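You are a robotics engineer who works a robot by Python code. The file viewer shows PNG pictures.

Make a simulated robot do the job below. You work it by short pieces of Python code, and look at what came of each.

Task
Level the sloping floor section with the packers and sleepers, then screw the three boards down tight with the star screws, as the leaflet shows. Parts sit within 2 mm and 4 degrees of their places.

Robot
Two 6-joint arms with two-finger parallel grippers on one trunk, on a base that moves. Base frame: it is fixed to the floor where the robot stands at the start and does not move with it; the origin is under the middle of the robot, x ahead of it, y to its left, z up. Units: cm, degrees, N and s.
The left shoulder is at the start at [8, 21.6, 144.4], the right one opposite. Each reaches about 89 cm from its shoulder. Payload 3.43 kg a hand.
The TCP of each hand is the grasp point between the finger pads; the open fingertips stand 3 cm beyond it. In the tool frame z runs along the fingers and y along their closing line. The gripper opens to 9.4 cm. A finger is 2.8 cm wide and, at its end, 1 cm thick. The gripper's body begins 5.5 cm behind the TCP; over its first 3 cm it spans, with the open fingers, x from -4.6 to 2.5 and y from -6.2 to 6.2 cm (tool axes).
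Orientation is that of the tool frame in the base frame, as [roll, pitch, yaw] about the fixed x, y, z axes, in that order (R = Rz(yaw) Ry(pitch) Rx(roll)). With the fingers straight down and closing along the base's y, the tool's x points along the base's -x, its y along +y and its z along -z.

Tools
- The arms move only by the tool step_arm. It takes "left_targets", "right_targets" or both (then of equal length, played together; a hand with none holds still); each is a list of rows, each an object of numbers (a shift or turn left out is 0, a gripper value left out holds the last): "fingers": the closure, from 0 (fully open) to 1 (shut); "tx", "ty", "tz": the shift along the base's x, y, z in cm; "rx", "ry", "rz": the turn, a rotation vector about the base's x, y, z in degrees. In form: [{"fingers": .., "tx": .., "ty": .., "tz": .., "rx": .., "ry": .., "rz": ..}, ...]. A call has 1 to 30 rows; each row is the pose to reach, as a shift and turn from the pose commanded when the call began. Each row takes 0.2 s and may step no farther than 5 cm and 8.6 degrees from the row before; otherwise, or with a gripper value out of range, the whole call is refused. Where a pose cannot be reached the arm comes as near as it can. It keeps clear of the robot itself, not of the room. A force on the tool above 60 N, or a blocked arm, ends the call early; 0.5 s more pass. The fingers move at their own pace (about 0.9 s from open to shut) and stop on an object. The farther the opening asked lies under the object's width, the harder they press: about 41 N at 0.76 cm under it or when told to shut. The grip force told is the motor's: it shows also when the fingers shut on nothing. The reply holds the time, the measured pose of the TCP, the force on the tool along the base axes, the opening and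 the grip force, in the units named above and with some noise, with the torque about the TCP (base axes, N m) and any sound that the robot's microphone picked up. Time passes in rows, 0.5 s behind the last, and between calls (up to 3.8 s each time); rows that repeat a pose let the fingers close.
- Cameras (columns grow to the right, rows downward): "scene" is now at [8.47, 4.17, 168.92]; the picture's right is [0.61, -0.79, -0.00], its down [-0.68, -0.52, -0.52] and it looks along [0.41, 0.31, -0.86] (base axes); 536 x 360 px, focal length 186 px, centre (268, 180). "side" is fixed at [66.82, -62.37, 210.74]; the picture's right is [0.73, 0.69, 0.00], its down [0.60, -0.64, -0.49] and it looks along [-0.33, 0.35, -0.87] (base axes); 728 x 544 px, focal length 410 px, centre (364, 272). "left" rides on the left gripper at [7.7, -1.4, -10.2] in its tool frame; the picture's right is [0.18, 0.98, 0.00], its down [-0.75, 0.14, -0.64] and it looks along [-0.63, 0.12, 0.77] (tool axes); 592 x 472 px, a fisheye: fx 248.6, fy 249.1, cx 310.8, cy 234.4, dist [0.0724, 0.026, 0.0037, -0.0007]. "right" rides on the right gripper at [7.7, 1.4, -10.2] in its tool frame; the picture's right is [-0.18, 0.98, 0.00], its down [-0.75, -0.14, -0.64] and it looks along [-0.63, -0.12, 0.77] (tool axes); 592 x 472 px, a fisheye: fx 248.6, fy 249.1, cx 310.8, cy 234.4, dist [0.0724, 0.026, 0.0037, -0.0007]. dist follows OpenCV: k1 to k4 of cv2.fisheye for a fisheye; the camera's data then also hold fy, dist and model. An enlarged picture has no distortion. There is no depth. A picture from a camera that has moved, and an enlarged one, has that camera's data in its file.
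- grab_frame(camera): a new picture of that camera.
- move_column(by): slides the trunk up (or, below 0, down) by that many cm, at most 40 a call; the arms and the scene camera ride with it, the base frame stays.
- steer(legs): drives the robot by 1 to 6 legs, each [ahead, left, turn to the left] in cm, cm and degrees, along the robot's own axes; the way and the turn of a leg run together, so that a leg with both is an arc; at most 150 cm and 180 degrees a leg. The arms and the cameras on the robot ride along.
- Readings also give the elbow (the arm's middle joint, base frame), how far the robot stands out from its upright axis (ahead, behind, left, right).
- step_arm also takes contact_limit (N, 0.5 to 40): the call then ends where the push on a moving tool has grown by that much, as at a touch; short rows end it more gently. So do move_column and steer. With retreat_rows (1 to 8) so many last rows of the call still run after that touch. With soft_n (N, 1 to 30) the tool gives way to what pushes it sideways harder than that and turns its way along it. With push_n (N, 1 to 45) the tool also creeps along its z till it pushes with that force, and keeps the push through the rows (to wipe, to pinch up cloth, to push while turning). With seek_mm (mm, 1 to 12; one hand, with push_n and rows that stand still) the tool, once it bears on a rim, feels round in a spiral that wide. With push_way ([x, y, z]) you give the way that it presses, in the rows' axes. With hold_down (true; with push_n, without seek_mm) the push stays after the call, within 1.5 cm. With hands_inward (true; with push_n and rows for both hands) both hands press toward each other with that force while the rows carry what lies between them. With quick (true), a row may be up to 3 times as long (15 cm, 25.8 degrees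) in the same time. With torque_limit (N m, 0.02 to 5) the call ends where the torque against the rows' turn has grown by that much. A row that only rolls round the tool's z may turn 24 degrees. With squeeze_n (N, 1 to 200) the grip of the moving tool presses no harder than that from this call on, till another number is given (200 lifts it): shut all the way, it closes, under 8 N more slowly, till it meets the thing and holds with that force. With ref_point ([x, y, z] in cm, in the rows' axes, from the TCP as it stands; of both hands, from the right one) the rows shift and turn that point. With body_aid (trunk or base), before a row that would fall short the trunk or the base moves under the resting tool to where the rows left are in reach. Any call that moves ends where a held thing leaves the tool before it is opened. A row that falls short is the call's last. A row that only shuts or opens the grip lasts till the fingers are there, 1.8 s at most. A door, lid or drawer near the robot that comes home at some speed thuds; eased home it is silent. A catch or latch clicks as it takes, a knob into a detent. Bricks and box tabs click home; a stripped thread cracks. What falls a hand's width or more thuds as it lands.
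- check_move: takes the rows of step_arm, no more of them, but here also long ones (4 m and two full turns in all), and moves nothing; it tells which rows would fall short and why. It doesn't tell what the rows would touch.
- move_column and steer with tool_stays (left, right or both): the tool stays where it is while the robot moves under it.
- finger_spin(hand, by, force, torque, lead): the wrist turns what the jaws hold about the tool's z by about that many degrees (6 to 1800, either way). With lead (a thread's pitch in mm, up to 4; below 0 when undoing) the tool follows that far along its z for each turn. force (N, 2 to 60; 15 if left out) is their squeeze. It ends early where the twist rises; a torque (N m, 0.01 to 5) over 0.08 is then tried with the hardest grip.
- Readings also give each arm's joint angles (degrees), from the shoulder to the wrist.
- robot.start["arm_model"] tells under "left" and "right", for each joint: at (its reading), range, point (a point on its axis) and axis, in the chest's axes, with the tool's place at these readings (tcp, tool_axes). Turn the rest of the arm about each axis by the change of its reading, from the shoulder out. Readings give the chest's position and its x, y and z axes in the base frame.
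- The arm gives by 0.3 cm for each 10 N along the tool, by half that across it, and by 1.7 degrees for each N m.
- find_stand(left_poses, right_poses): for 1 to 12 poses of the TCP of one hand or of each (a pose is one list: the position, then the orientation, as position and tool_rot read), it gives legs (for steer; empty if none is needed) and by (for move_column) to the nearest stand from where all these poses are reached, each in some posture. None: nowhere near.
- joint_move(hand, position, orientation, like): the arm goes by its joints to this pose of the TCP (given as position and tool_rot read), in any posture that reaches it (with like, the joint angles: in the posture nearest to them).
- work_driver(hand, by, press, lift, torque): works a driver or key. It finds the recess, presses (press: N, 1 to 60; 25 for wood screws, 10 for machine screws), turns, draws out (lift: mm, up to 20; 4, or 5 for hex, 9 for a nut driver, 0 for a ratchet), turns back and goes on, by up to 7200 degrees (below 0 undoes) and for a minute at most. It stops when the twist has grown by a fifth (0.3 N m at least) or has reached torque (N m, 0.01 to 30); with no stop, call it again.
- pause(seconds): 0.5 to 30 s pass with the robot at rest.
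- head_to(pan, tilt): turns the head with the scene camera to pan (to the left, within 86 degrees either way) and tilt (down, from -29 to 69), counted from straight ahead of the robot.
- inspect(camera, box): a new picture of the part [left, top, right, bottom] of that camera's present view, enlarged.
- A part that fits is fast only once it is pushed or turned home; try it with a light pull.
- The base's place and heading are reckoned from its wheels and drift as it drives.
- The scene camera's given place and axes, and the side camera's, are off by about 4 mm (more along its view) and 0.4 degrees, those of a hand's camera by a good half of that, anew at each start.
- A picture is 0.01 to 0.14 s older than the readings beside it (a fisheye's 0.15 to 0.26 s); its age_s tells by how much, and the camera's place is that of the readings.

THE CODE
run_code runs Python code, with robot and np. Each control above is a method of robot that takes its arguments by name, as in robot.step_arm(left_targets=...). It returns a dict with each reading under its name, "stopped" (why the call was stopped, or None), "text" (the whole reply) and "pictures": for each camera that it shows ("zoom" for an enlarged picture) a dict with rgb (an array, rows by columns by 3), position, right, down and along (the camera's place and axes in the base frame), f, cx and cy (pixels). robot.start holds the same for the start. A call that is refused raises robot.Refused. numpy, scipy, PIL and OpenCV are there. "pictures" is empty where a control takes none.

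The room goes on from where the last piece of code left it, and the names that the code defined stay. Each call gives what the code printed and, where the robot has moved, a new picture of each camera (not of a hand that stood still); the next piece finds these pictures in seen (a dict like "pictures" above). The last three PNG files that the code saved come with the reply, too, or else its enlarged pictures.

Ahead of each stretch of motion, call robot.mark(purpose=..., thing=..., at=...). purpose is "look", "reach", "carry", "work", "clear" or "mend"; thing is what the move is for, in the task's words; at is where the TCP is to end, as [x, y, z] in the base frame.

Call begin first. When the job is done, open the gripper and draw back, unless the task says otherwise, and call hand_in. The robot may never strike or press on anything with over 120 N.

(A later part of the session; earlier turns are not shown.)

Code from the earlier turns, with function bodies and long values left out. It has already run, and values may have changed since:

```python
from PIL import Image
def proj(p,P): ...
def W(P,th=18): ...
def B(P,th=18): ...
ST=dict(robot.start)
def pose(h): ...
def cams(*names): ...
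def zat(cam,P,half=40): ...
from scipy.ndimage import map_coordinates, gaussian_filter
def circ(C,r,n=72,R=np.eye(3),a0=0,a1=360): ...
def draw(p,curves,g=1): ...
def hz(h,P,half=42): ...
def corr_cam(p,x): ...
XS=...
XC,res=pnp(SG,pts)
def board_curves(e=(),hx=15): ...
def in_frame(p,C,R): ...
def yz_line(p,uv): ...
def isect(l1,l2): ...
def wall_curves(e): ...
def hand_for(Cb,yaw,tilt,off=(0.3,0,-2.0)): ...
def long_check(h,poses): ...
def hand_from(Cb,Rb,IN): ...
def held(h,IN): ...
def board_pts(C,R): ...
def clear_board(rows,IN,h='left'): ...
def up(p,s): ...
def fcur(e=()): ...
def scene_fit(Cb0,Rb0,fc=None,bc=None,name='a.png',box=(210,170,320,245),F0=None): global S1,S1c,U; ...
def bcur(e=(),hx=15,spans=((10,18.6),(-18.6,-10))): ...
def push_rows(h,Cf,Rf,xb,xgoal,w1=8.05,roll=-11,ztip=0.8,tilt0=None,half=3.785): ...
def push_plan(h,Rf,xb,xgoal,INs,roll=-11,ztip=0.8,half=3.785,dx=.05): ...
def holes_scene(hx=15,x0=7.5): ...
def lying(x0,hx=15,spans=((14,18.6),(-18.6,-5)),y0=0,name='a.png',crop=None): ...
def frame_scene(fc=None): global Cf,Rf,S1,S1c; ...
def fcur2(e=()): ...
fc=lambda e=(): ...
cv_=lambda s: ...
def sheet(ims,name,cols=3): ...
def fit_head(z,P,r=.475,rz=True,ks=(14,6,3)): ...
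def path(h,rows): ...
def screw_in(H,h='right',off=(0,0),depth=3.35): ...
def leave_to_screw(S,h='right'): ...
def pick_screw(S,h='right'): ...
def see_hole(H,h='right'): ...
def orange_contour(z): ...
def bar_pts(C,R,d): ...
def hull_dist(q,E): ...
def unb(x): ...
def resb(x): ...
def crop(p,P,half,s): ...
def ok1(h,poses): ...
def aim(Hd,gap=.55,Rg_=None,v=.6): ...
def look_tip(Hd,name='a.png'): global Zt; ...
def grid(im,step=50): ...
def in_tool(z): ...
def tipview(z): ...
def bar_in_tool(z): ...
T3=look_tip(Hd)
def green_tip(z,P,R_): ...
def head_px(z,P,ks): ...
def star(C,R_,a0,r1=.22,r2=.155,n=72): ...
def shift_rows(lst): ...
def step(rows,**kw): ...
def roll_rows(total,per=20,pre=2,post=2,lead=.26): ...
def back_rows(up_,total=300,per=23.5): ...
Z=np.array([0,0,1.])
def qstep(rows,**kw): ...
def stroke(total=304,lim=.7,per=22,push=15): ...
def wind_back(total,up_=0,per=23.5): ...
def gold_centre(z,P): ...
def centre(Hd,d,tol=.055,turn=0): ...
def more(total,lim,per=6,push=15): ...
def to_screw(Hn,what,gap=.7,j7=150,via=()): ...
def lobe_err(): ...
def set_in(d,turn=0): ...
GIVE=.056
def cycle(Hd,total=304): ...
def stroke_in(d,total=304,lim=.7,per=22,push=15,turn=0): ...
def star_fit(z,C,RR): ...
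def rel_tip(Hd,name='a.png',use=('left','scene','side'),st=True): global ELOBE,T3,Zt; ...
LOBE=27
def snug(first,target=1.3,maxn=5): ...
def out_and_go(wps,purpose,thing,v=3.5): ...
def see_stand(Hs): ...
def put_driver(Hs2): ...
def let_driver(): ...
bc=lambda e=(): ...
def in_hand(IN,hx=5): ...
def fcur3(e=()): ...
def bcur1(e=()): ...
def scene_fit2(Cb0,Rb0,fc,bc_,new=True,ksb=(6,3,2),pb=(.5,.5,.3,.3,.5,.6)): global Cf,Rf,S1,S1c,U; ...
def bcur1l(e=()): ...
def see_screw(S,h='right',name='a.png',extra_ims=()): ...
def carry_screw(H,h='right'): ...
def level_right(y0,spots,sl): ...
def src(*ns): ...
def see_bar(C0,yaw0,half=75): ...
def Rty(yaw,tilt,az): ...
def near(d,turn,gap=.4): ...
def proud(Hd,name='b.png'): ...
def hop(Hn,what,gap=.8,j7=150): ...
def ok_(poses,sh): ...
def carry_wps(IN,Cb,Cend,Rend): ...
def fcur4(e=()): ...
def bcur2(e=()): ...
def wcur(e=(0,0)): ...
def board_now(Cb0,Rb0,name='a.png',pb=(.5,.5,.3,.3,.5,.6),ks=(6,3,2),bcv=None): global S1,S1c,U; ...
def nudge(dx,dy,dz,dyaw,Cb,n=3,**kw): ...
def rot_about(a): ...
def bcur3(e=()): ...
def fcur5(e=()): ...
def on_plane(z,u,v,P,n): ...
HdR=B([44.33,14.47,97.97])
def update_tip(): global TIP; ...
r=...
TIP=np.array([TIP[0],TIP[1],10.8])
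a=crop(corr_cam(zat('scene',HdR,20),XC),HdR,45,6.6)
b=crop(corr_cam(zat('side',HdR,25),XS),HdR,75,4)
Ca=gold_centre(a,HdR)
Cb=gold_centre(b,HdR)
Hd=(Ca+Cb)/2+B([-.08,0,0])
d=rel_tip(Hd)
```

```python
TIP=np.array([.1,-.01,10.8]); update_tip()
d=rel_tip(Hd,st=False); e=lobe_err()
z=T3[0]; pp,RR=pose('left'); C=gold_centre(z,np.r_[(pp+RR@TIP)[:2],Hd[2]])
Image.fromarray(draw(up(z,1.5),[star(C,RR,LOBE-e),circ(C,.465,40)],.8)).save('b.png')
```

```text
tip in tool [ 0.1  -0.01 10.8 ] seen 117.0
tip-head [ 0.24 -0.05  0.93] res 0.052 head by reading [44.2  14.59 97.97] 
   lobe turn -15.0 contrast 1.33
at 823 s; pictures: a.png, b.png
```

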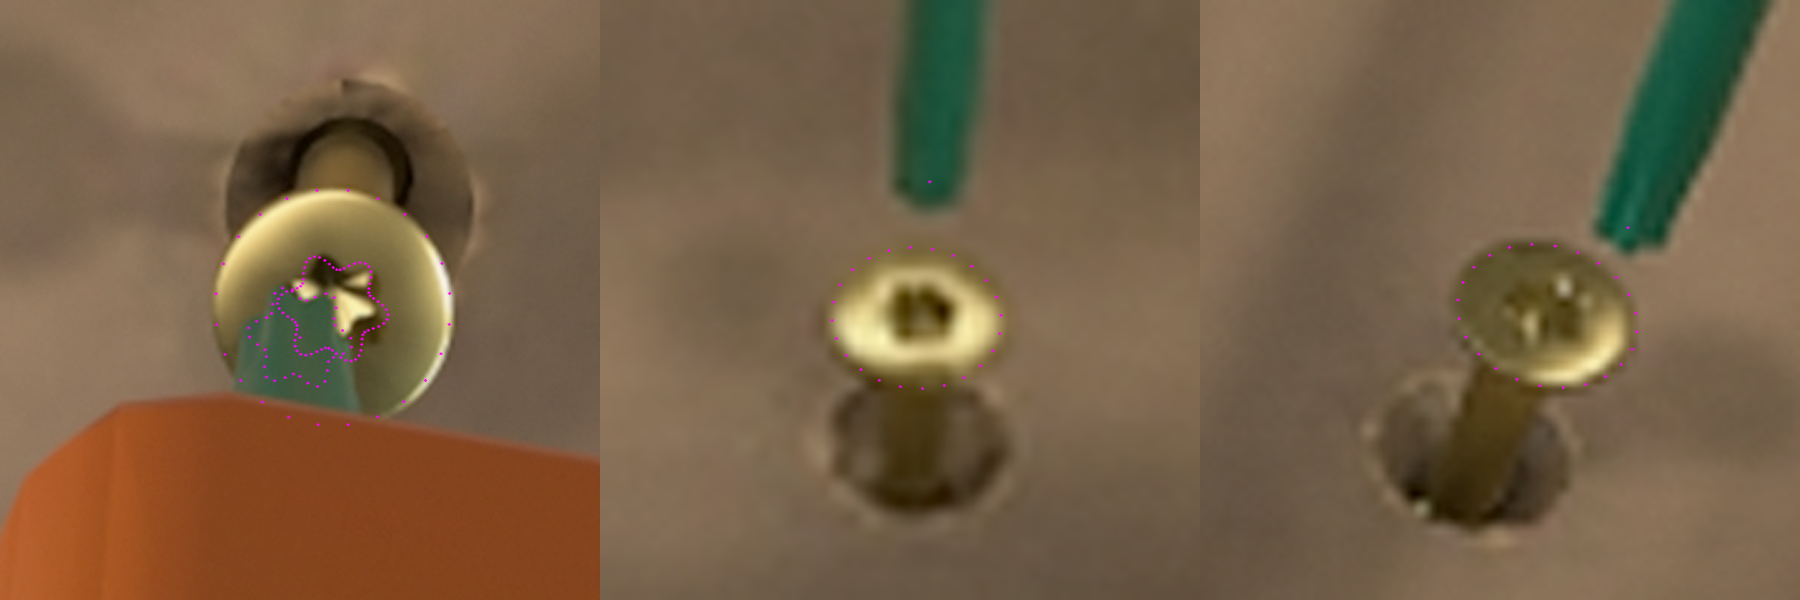

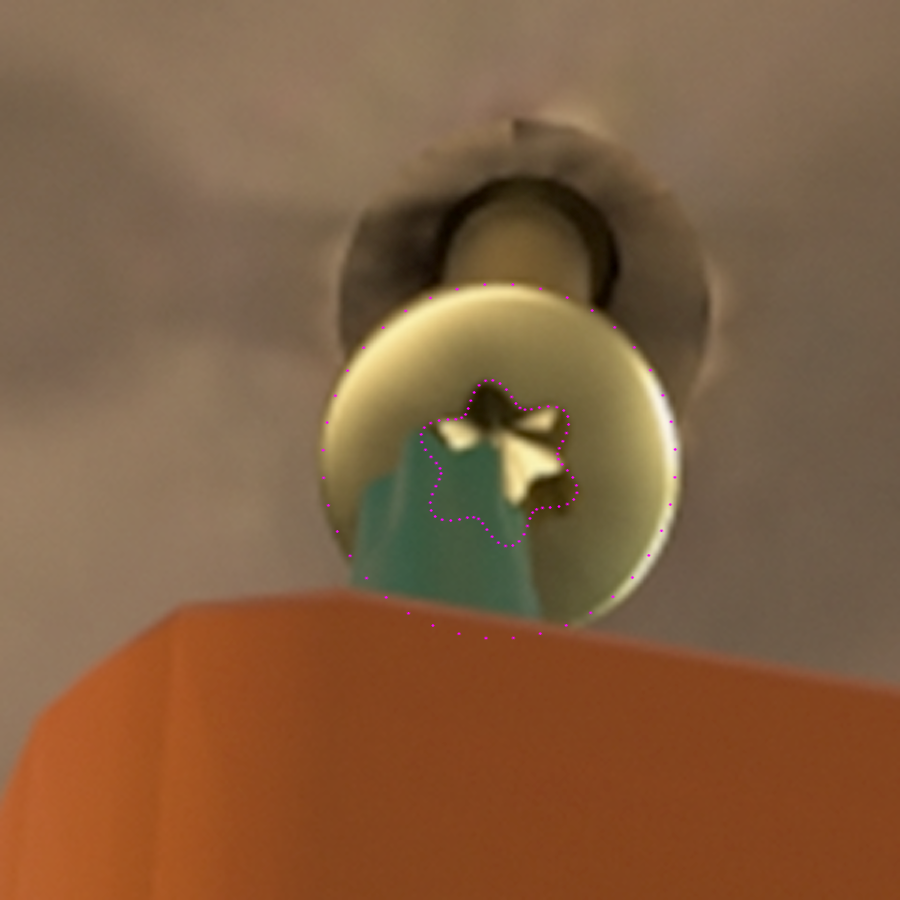

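```python
robot.mark(purpose='work',thing="the front board's right star screw",at=(Hd+Z*9.3).tolist())
near(d,-14,gap=.42)
update_tip(); d=rel_tip(Hd,st=False); e=lobe_err()
```

```text
t 824.1 z 109.21 F [1.1, -0.9, -0.8] Tz 0.02 j7 146.2 w 2.56 []
   tip in tool [ 0.09 -0.   10.8 ] seen 114.0
tip-head [-0.08 -0.06  0.48] res 0.033 head by reading [44.33 14.49 97.94] 
   lobe turn 2.0 contrast 1.28
at 824 s; pictures: scene, left, side, a.png
```

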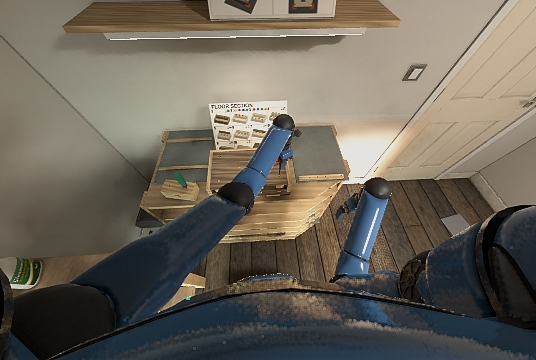

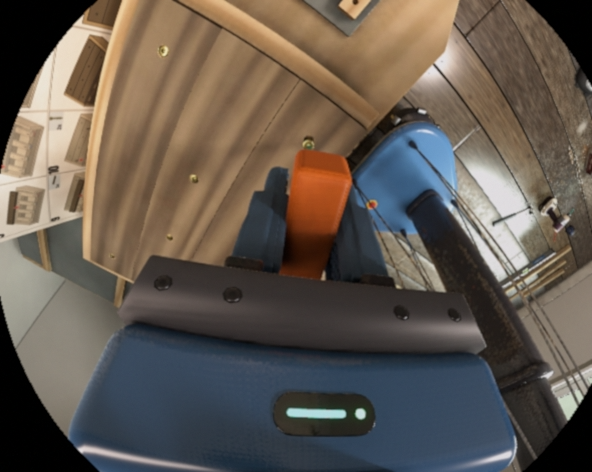

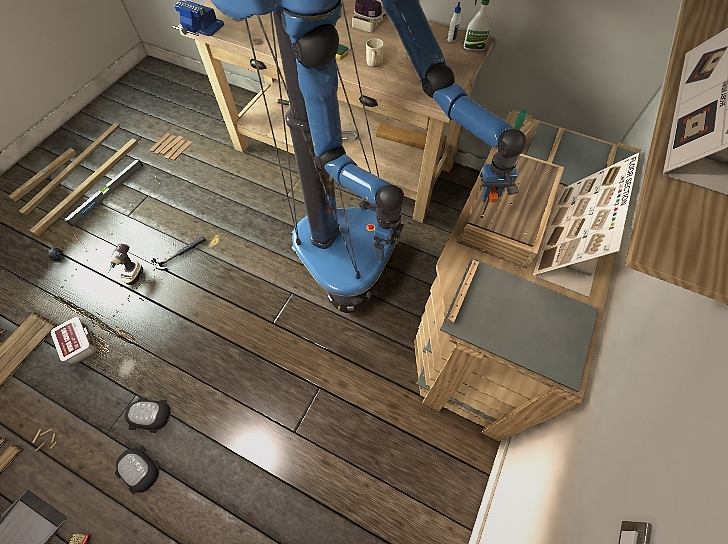

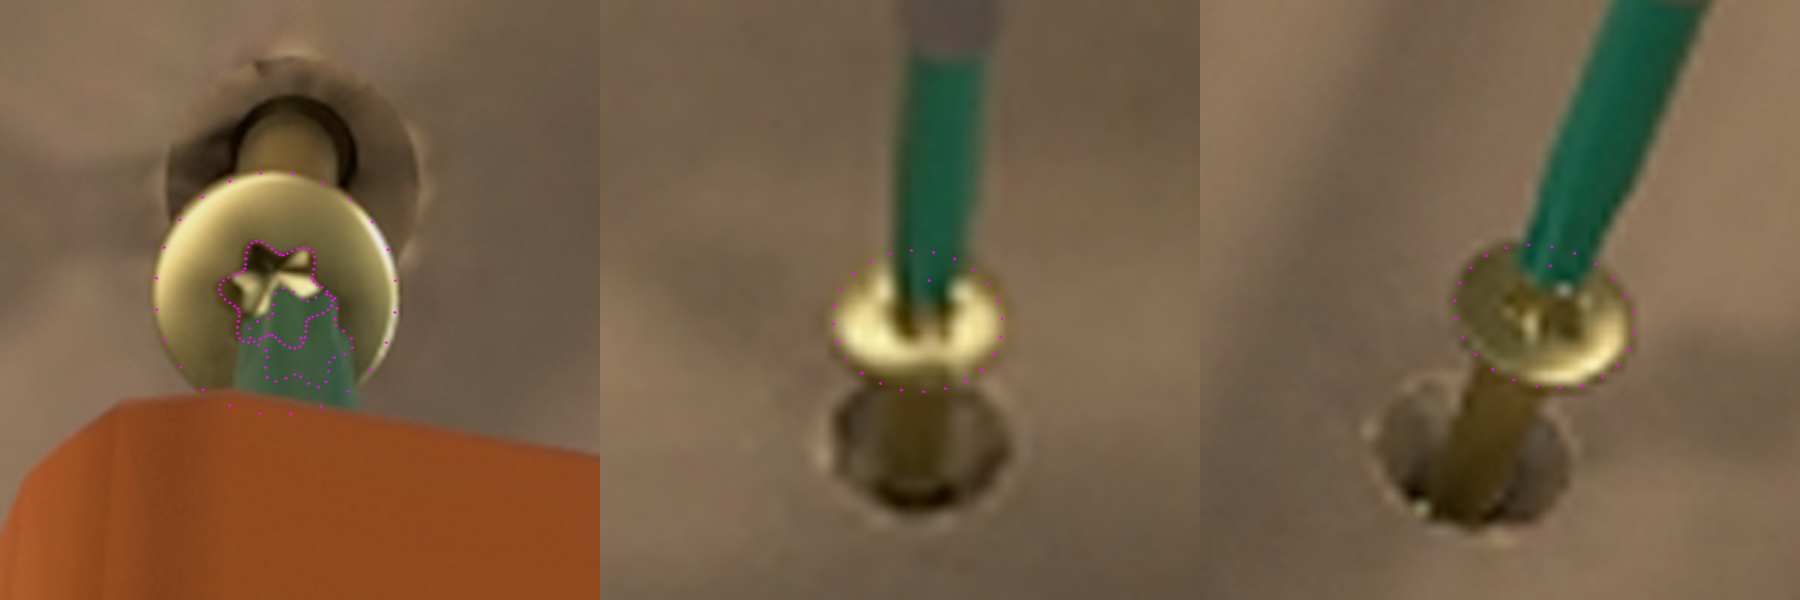

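```python
Hh=B([44.25,14.55,96.72]); P=Hh+B([3.785,-1.5,0])
z=hz('left',P,24); 
# profile across the seam
prof=[]
for t in np.linspace(-1.2,1.2,25):
    q=proj(z,np.array([P+B([s,t,0]) for s in np.linspace(-.6,.6,121)])); prof.append(map_coordinates(z['rgb'].mean(-1),[q[:,1]-.5,q[:,0]-.5],order=1))
prof=np.array(prof); wd=[]
for pr_ in prof:
    k=np.argmin(pr_); bg=np.interp(np.arange(121),[max(k-15,0),min(k+15,120)],[pr_[max(k-15,0)],pr_[min(k+15,120)]]); wd.append(np.sum(np.clip(1-pr_/bg,0,1)[max(k-12,0):k+13])*.01)
print('dark width cm',np.round(np.median(wd),3),'min/bg',np.median(prof.min(1)/np.median(prof,1)))
z2=hz('left',Hh+B([0,0,0]),70)
sheet([z['rgb'],z2['rgb']],'a.png')
```

```text
dark width cm 0.057 min/bg 0.014559205648066285
at 824 s; pictures: a.png
```

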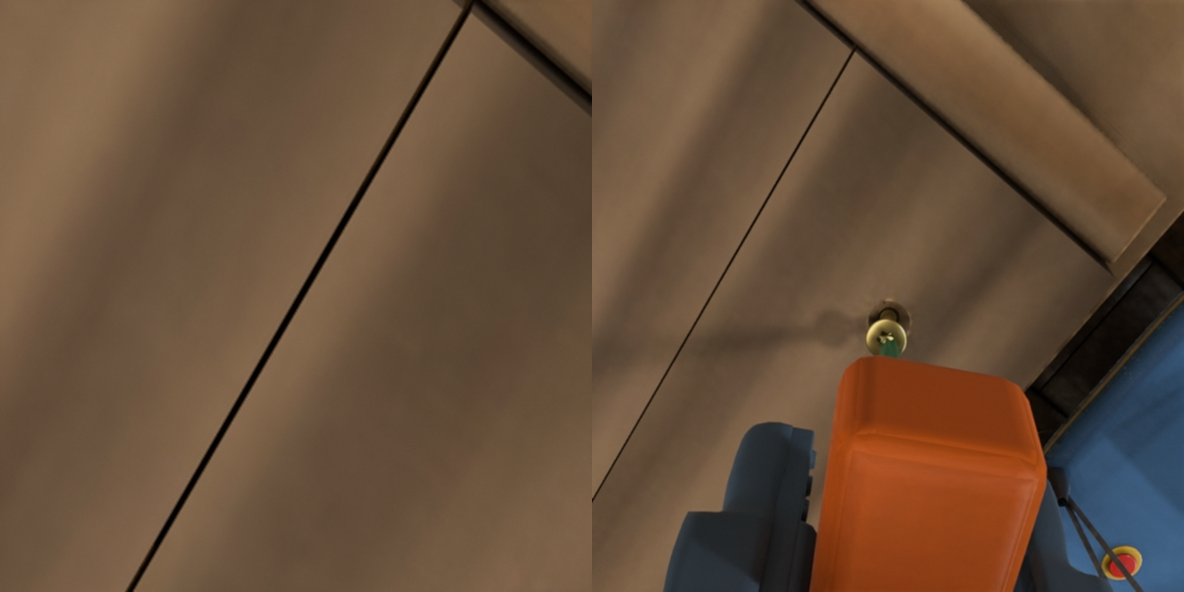

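```python
ok=set_in(d*[.9,.9,1],1); print(ok)
d=rel_tip(Hd,st=False)
```

```text
t 825.5 z 108.59 F [-0.4, 0.1, 2.4] Tz 0.02 j7 147.2 w 2.56 []
True
tip-head [ 0.02 -0.05 -0.04] res 0.075 head by reading [44.24 14.57 97.83]
at 826 s; pictures: scene, left, side, a.png
```

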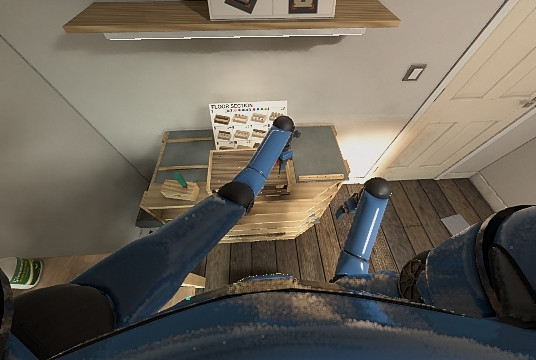

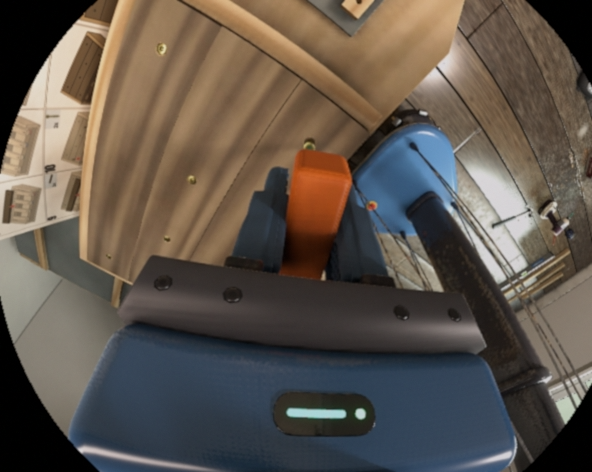

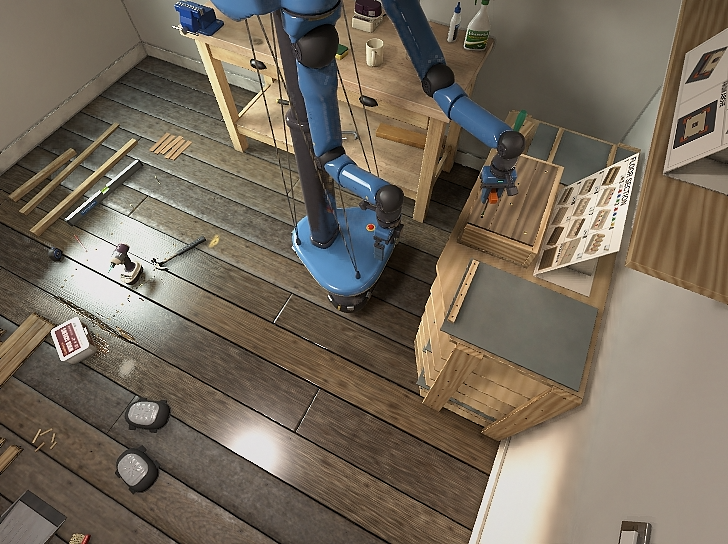

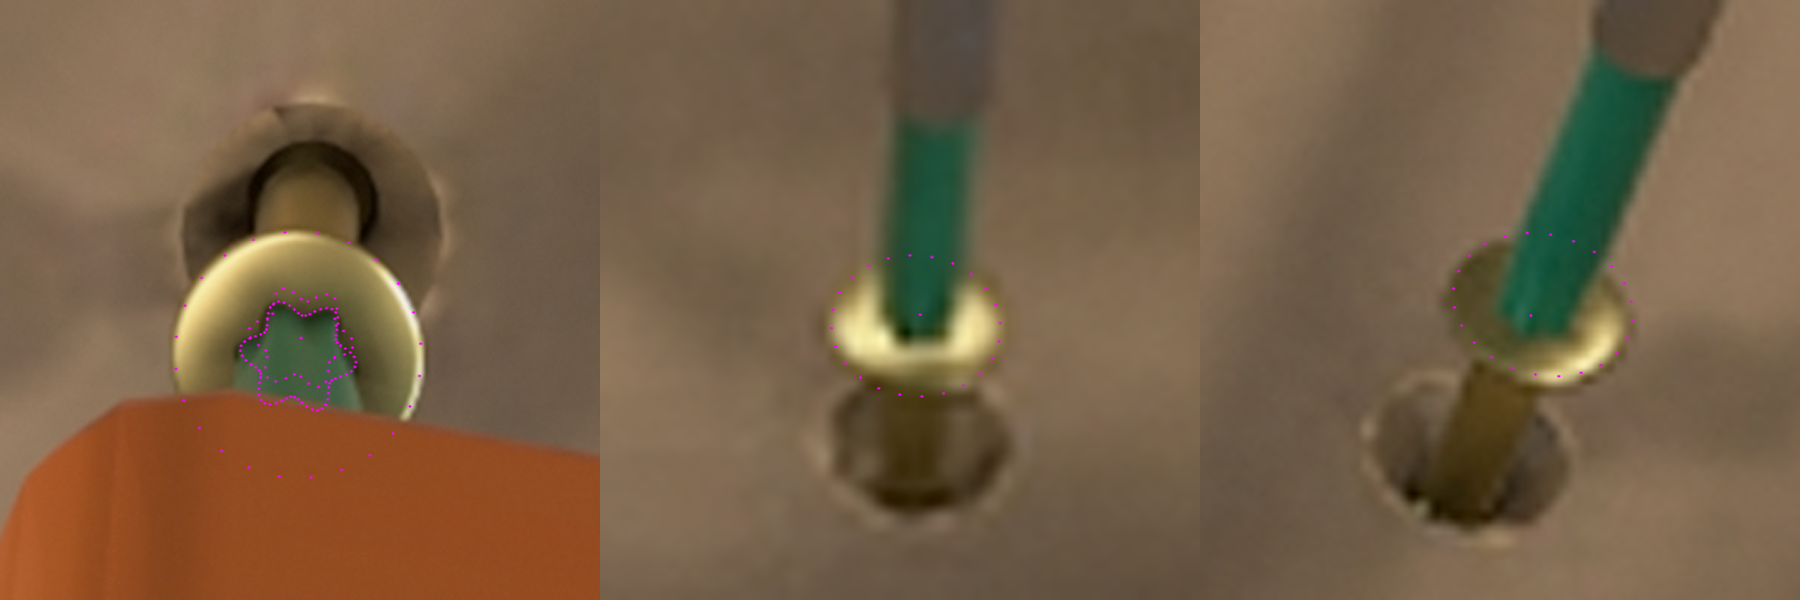

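```python
def cycle2(Hd,total=304):
    wind_back(total,GIVE*ST['left_ft_force'][2]+.6)
    update_tip(); d=rel_tip(Hd,st=False)
    if np.hypot(*d[:2])>.3 or not .08<d[2]<.75: raise RuntimeError('tip off')
    if np.hypot(*d[:2])>.13:
        c=np.r_[-d[:2],0]-Z*max(d[2]-.25,0); qstep(shift_rows([(c,0)]*3)); d=rel_tip(Hd,st=False)
    return d,lobe_err()
r=stroke(total=304,push=20,lim=.6); Hd=B([44.22,14.55,97.97-.22])
assert .1<ST['left_ft_torque'][2]<.4
d,e=cycle2(Hd)
```

```text
t 829.8 z 108.33 F [-1.9, -1.6, 18.1] Tz 0.15 j7 -156.2 w 2.56 []
  t 833.6 z 108.88 F [0.0, -0.1, -1.1] Tz -0.01 j7 147.2 w 2.56 []
   tip in tool [ 0.1   0.01 10.8 ] seen 116.0
tip-head [0.07 0.2  0.27] res 0.149 head by reading [44.13 14.52 97.81] 
  t 834.3 z 108.82 F [0.4, 0.6, -1.0] Tz 0.04 j7 147.3 w 2.56 []
tip-head [0.01 0.02 0.32] res 0.033 head by reading [44.15 14.44 97.7 ] 
   lobe turn 1.0 contrast 1.16
at 834 s; pictures: scene, side, a.png
```

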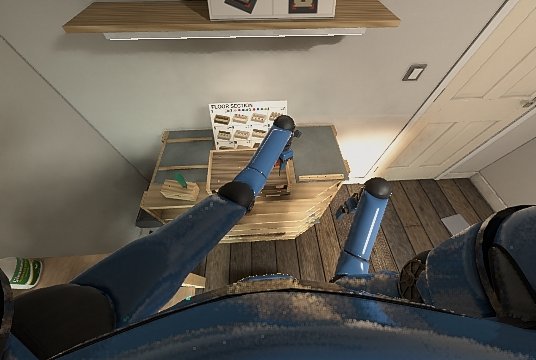

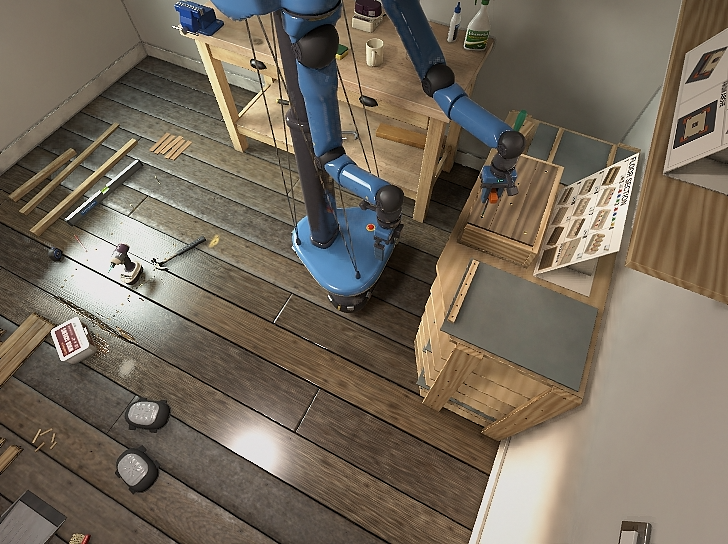

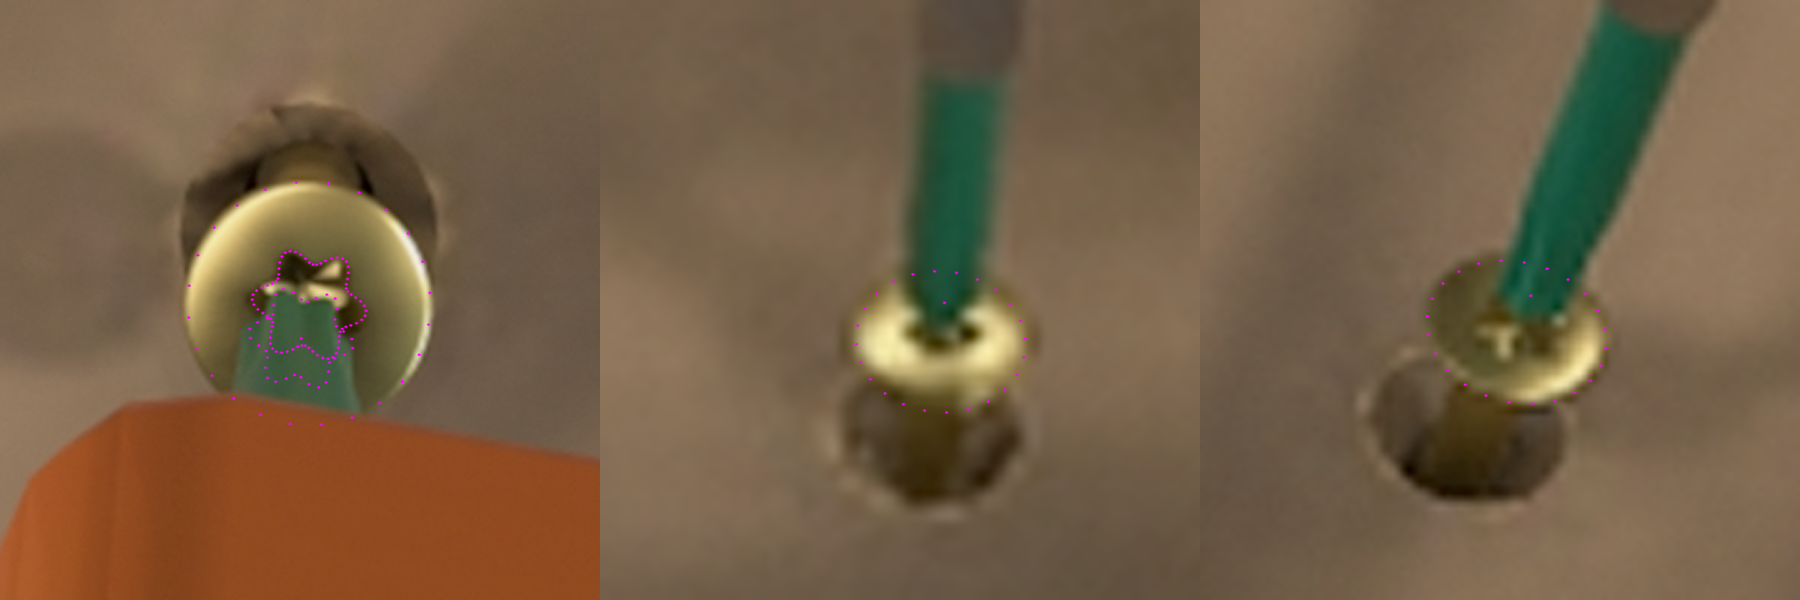

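```python
for k in range(3):
    r=stroke_in(d,lim=.6,turn=e*.5); Hd=Hd-Z*.225
    assert not r['stopped'] and ST['left_ft_torque'][2]<.5
    d,e=cycle2(Hd)
proud(Hd)
```

```text
t 838.7 z 108.06 F [-2.2, 1.3, 13.3] Tz 0.26 j7 -155.8 w 2.56 []
  t 842.6 z 108.55 F [0.1, -0.8, -0.7] Tz 0.02 j7 147.3 w 2.56 []
   tip in tool [ 0.1   0.01 10.8 ] seen 117.0
tip-head [-0.03 -0.05  0.27] res 0.078 head by reading [44.04 14.42 97.48] 
   lobe turn 6.0 contrast 1.17
  t 847.2 z 107.96 F [-2.2, 0.1, 12.6] Tz 0.3 j7 -156.1 w 2.56 []
  t 850.8 z 108.36 F [0.7, 0.6, -1.2] Tz 0.02 j7 147.2 w 2.56 []
   tip in tool [ 0.09  0.01 10.8 ] seen 114.0
tip-head [-0.02 -0.03  0.32] res 0.023 head by reading [44.08 14.44 97.24] 
   lobe turn 5.0 contrast 1.15
  t 855.2 z 107.73 F [-2.7, -0.3, 14.8] Tz 0.34 j7 -155.9 w 2.56 []
  t 859.1 z 108.25 F [0.1, -0.1, -0.6] Tz 0.0 j7 147.3 w 2.56 []
   tip in tool [ 0.08  0.01 10.8 ] seen 113.0
tip-head [0.06 0.1  0.35] res 0.133 head by reading [44.09 14.43 97.1 ] 
   lobe turn 3.0 contrast 1.21
at 859 s; pictures: scene, left, side, a.png, b.png
```

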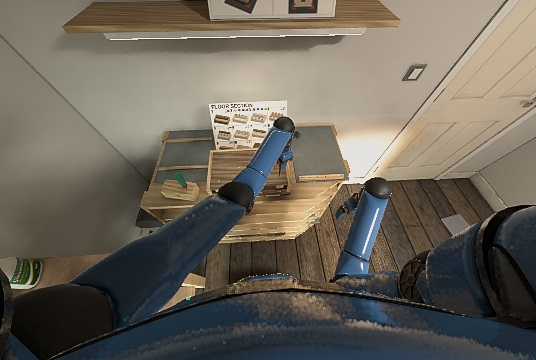

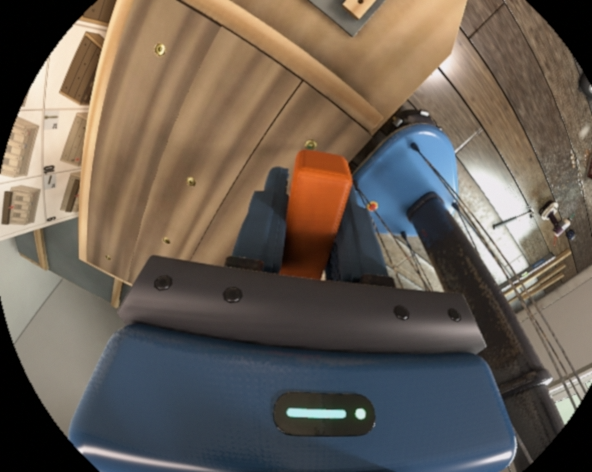

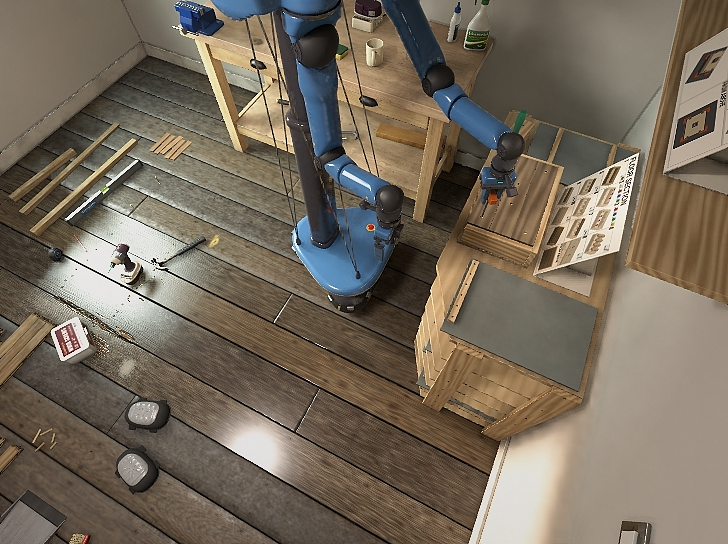

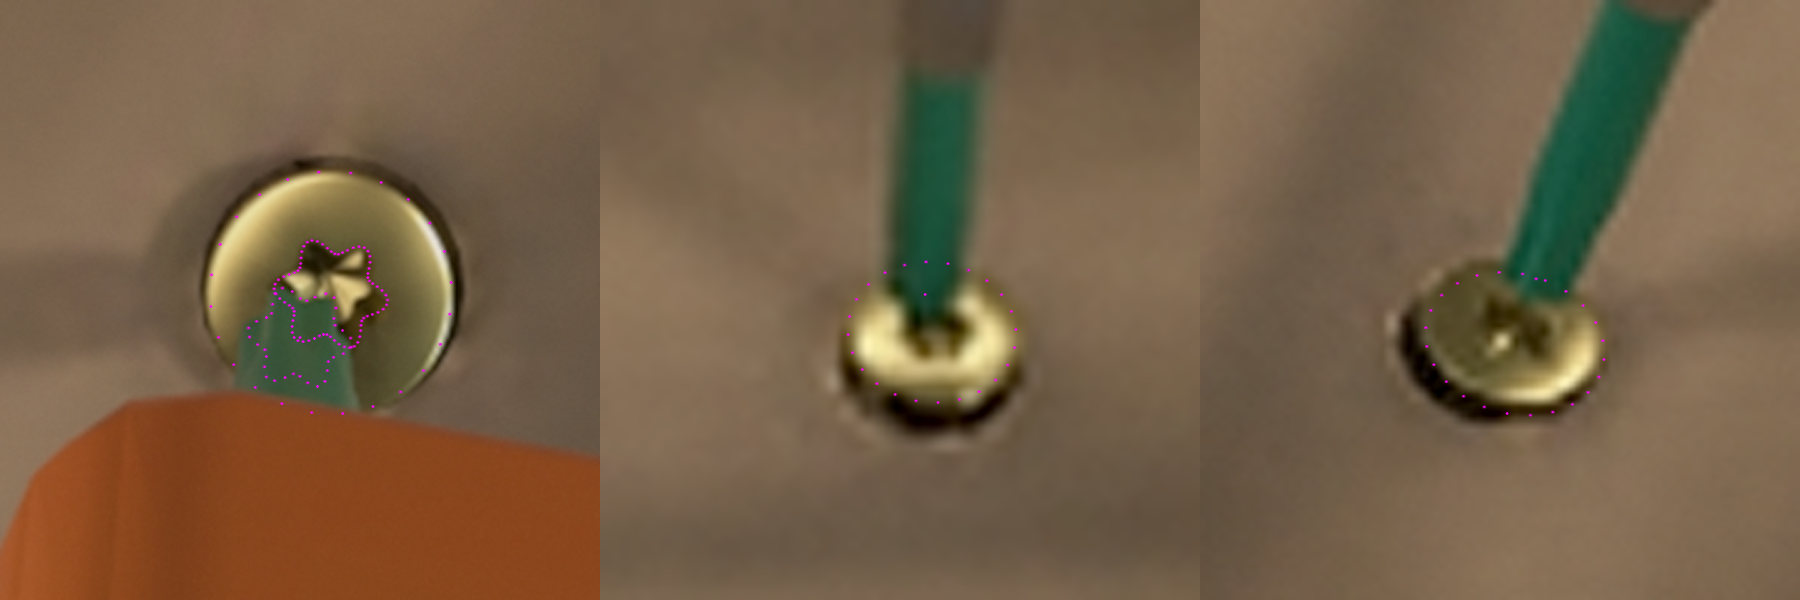

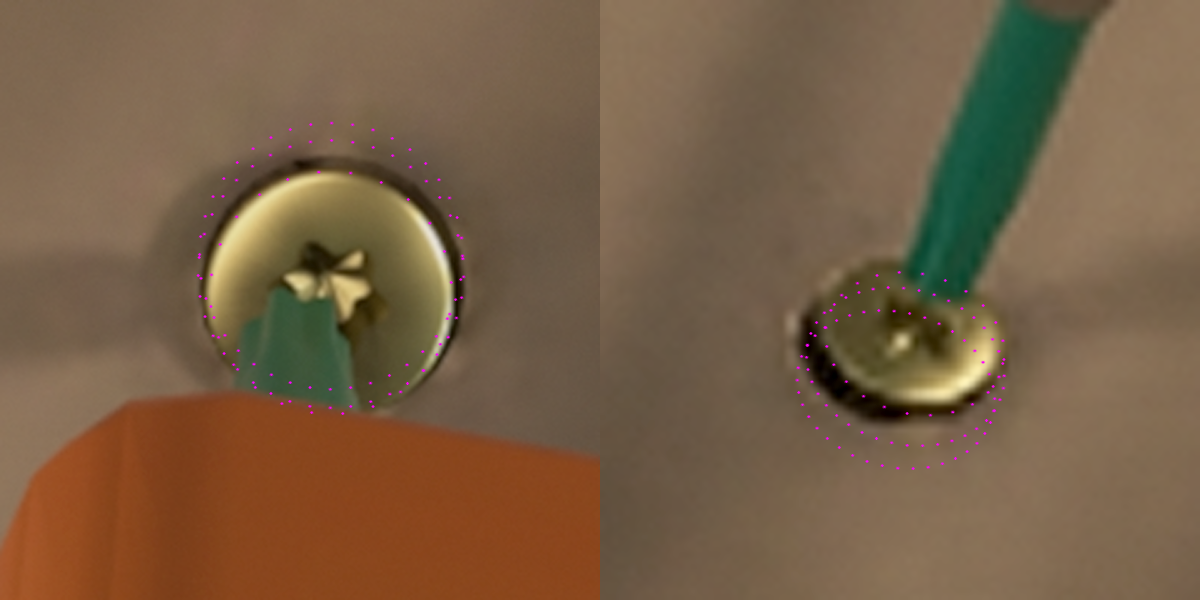

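```python
def seam(z,P,span=1.2):
    wd=[]
    for t in np.linspace(-span,span,25):
        q=proj(z,np.array([P+B([s,t,0]) for s in np.linspace(-.8,.8,161)])); pr_=map_coordinates(z['rgb'].mean(-1),[q[:,1]-.5,q[:,0]-.5],order=1)
        k=int(np.argmin(pr_)); a,b=max(k-20,0),min(k+20,160); bg=np.interp(np.arange(161),[a,b],[pr_[a],pr_[b]]); wd.append(np.sum(np.clip(1-pr_/bg,0,1)[max(k-16,0):k+17])*.01)
    return round(float(np.median(wd)),3)
Hh=B([44.12,14.45,96.72]); P=Hh+B([3.83,-1.5,0]); z=hz('left',P,24); print('right end',seam(z,P))
P2=Hh+B([3.9,5,0]); z2=hz('left',P2,24); print('5 cm left of the screw',seam(z2,P2))
sheet([z['rgb'],z2['rgb']],'a.png')
```

```text
right end 0.136
5 cm left of the screw 0.105
at 859 s; pictures: a.png
```

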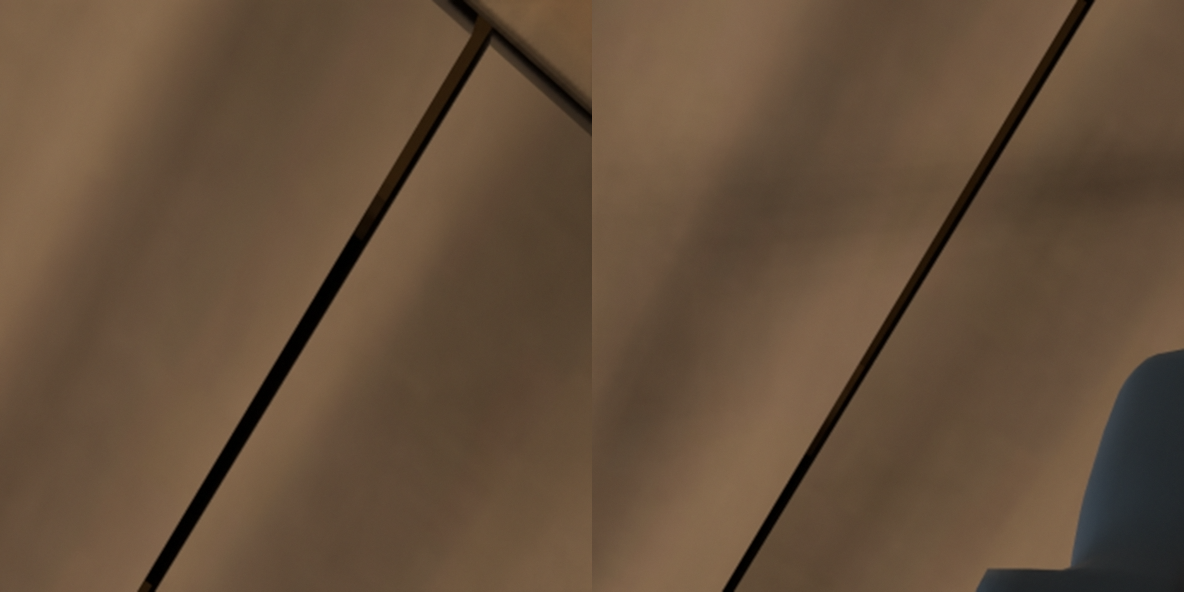

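```python
ims=[]
for nm,dx,dy in(('back/middle seam, right',11.45,-1.5),('back wall, right',19.05,-1.5)):
    P=Hh+B([dx,dy,0]); z=hz('left',P,22); print(nm,seam(z,P)); ims.append(z['rgb'])
cams('side')
for nm,dx,dy in(('front seam left',4.1,31),('front seam right',3.83,-2),('back seam left',11.7,31),('back seam right',11.45,-2)):
    P=Hh+B([dx+.2,dy,0]); z=corr_cam(zat('side',P,20),XS); print('side:',nm,seam(z,P)); ims.append(z['rgb'])
sheet(ims,'a.png')
```

```text
back/middle seam, right 0.008
code272:5: RuntimeWarning: invalid value encountered in divide
  k=int(np.argmin(pr_)); a,b=max(k-20,0),min(k+20,160); bg=np.interp(np.arange(161),[a,b],[pr_[a],pr_[b]]); wd.append(np.sum(np.clip(1-pr_/bg,0,1)[max(k-16,0):k+17])*.01)
back wall, right nan
side: front seam left 0.001
side: front seam right 0.13
side: back seam left 0.029
side: back seam right 0.007
at 859 s; pictures: a.png
```

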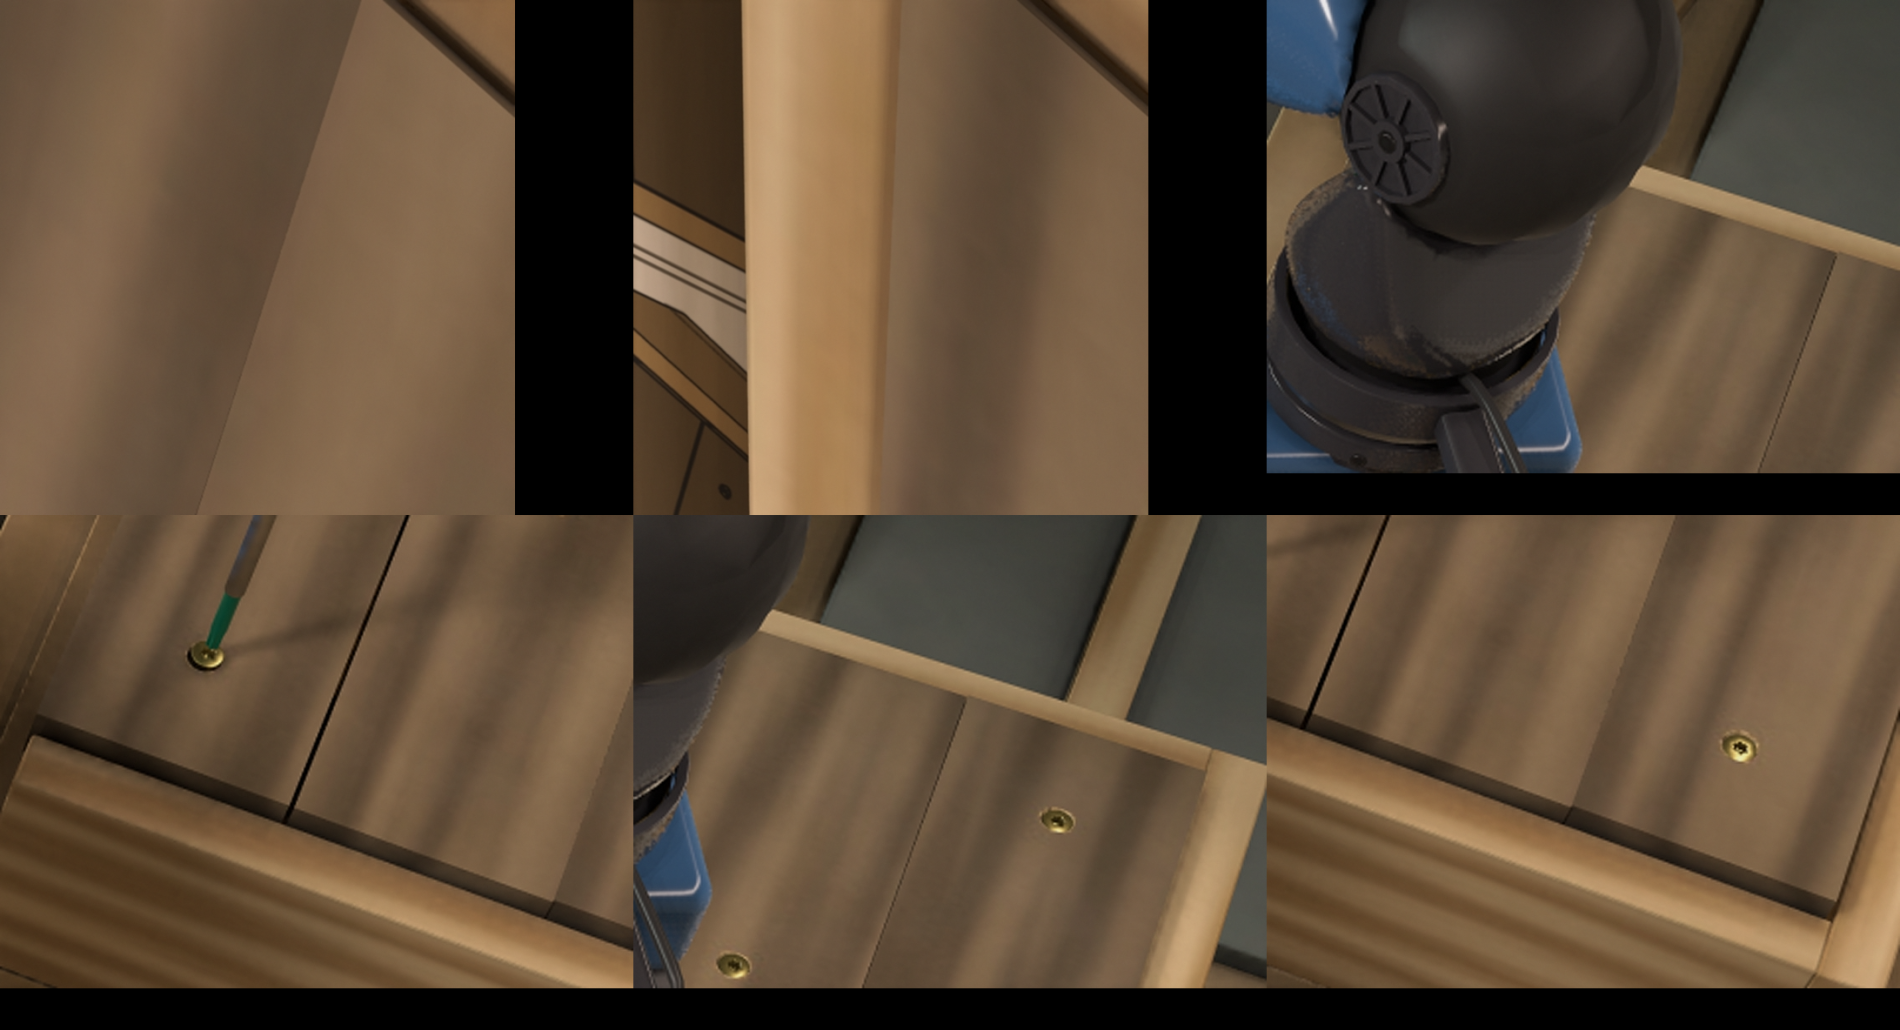

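```python
d=rel_tip(Hd,st=False)
d=B([.075,.075,.35])
r=stroke_in(d,total=148,lim=.62,per=19,turn=0); print(r['stopped'])
if not r['stopped'] and ST['left_ft_torque'][2]<.5: r=more(148,.28,per=12)
if not r['stopped'] and ST['left_ft_torque'][2]<.5:
    Hd=Hd-Z*.22; d,e=cycle2(Hd,304)
```

```text
tip-head [0.07 0.1  0.37] res 0.073 head by reading [44.08 14.43 97.08] 
  t 862.6 z 107.55 F [-0.6, -0.2, 13.8] Tz 0.35 j7 0.1 w 2.56 []
None
  t 865.6 z 107.42 F [-1.6, -0.2, 14.9] Tz 0.42 j7 -147.6 w 2.56 []
    None
  t 869.2 z 108.08 F [0.4, -0.1, -0.8] Tz 0.01 j7 155.3 w 2.56 []
   tip in tool [ 0.07  0.02 10.8 ] seen 110.0
tip-head [-0.05 -0.04  0.38] res 0.031 head by reading [44.18 14.33 96.9 ] 
   lobe turn 3.0 contrast 1.25
at 869 s; pictures: scene, left, side, a.png
```

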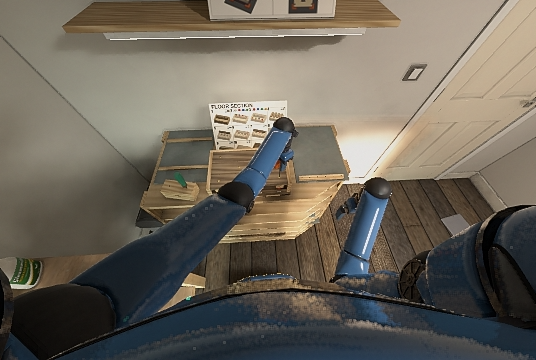

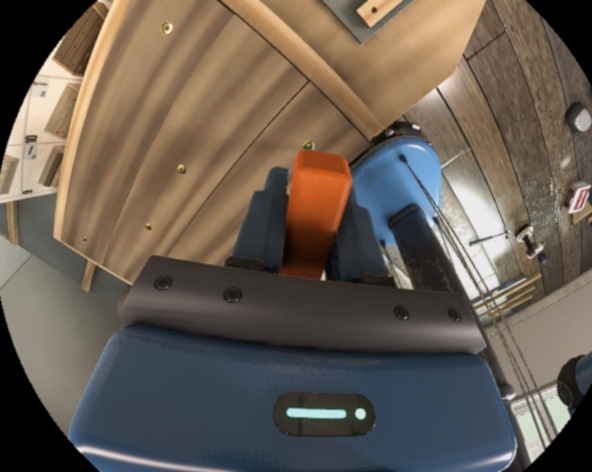

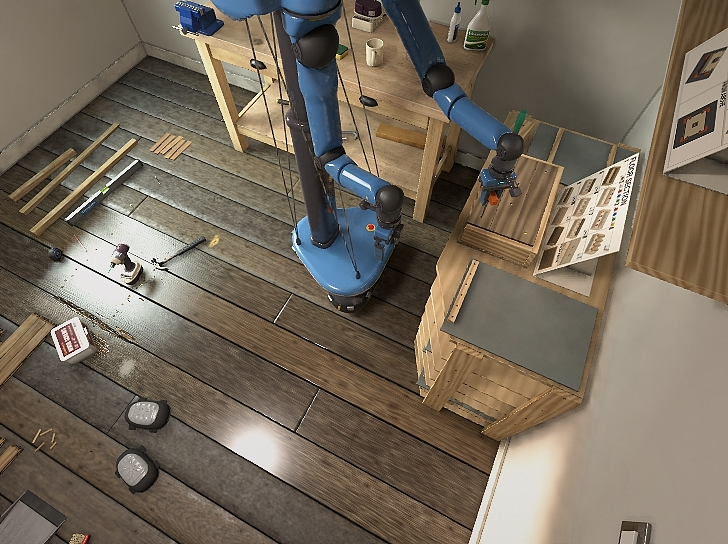

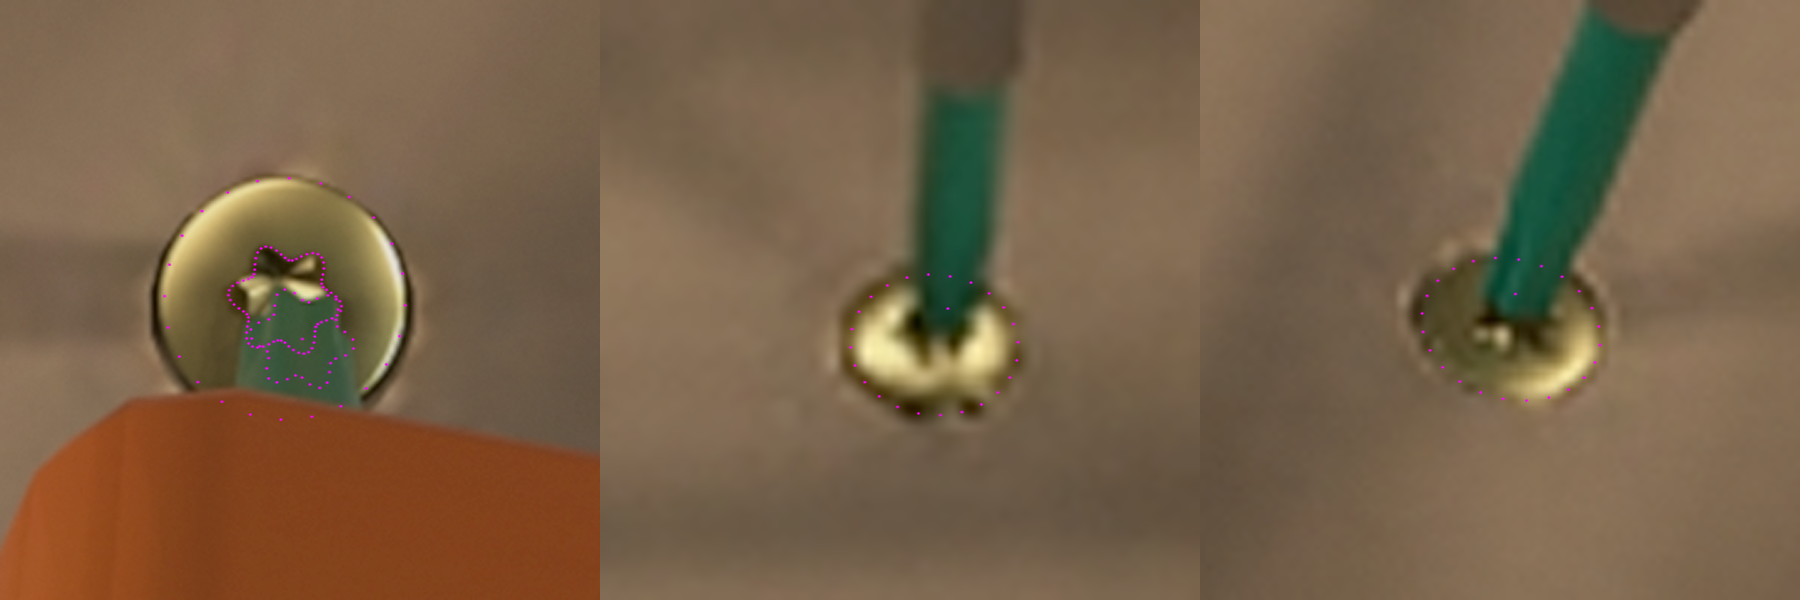

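```python
r=stroke_in(d,total=148,lim=.65,per=6,turn=0); print(r['stopped'])
if not r['stopped'] and ST['left_ft_torque'][2]<.65: r=more(110,.3,per=5)
d=rel_tip(Hd-Z*.1,st=False)
```

```text
t 876.8 z 107.22 F [-2.7, -0.1, 2.7] Tz 0.02 j7 16.4 w 2.56 ['stopped in row 28 (left hand): the torque grew by the amount asked; the commanded pose is now the measured one']
stopped in row 28 (left hand): the torque grew by the amount asked; the commanded pose is now the measured one
tip-head [-0.04  0.   -0.02] res 0.1 head by reading [44.17 14.45 96.44]
at 877 s; pictures: scene, left, side, a.png
```

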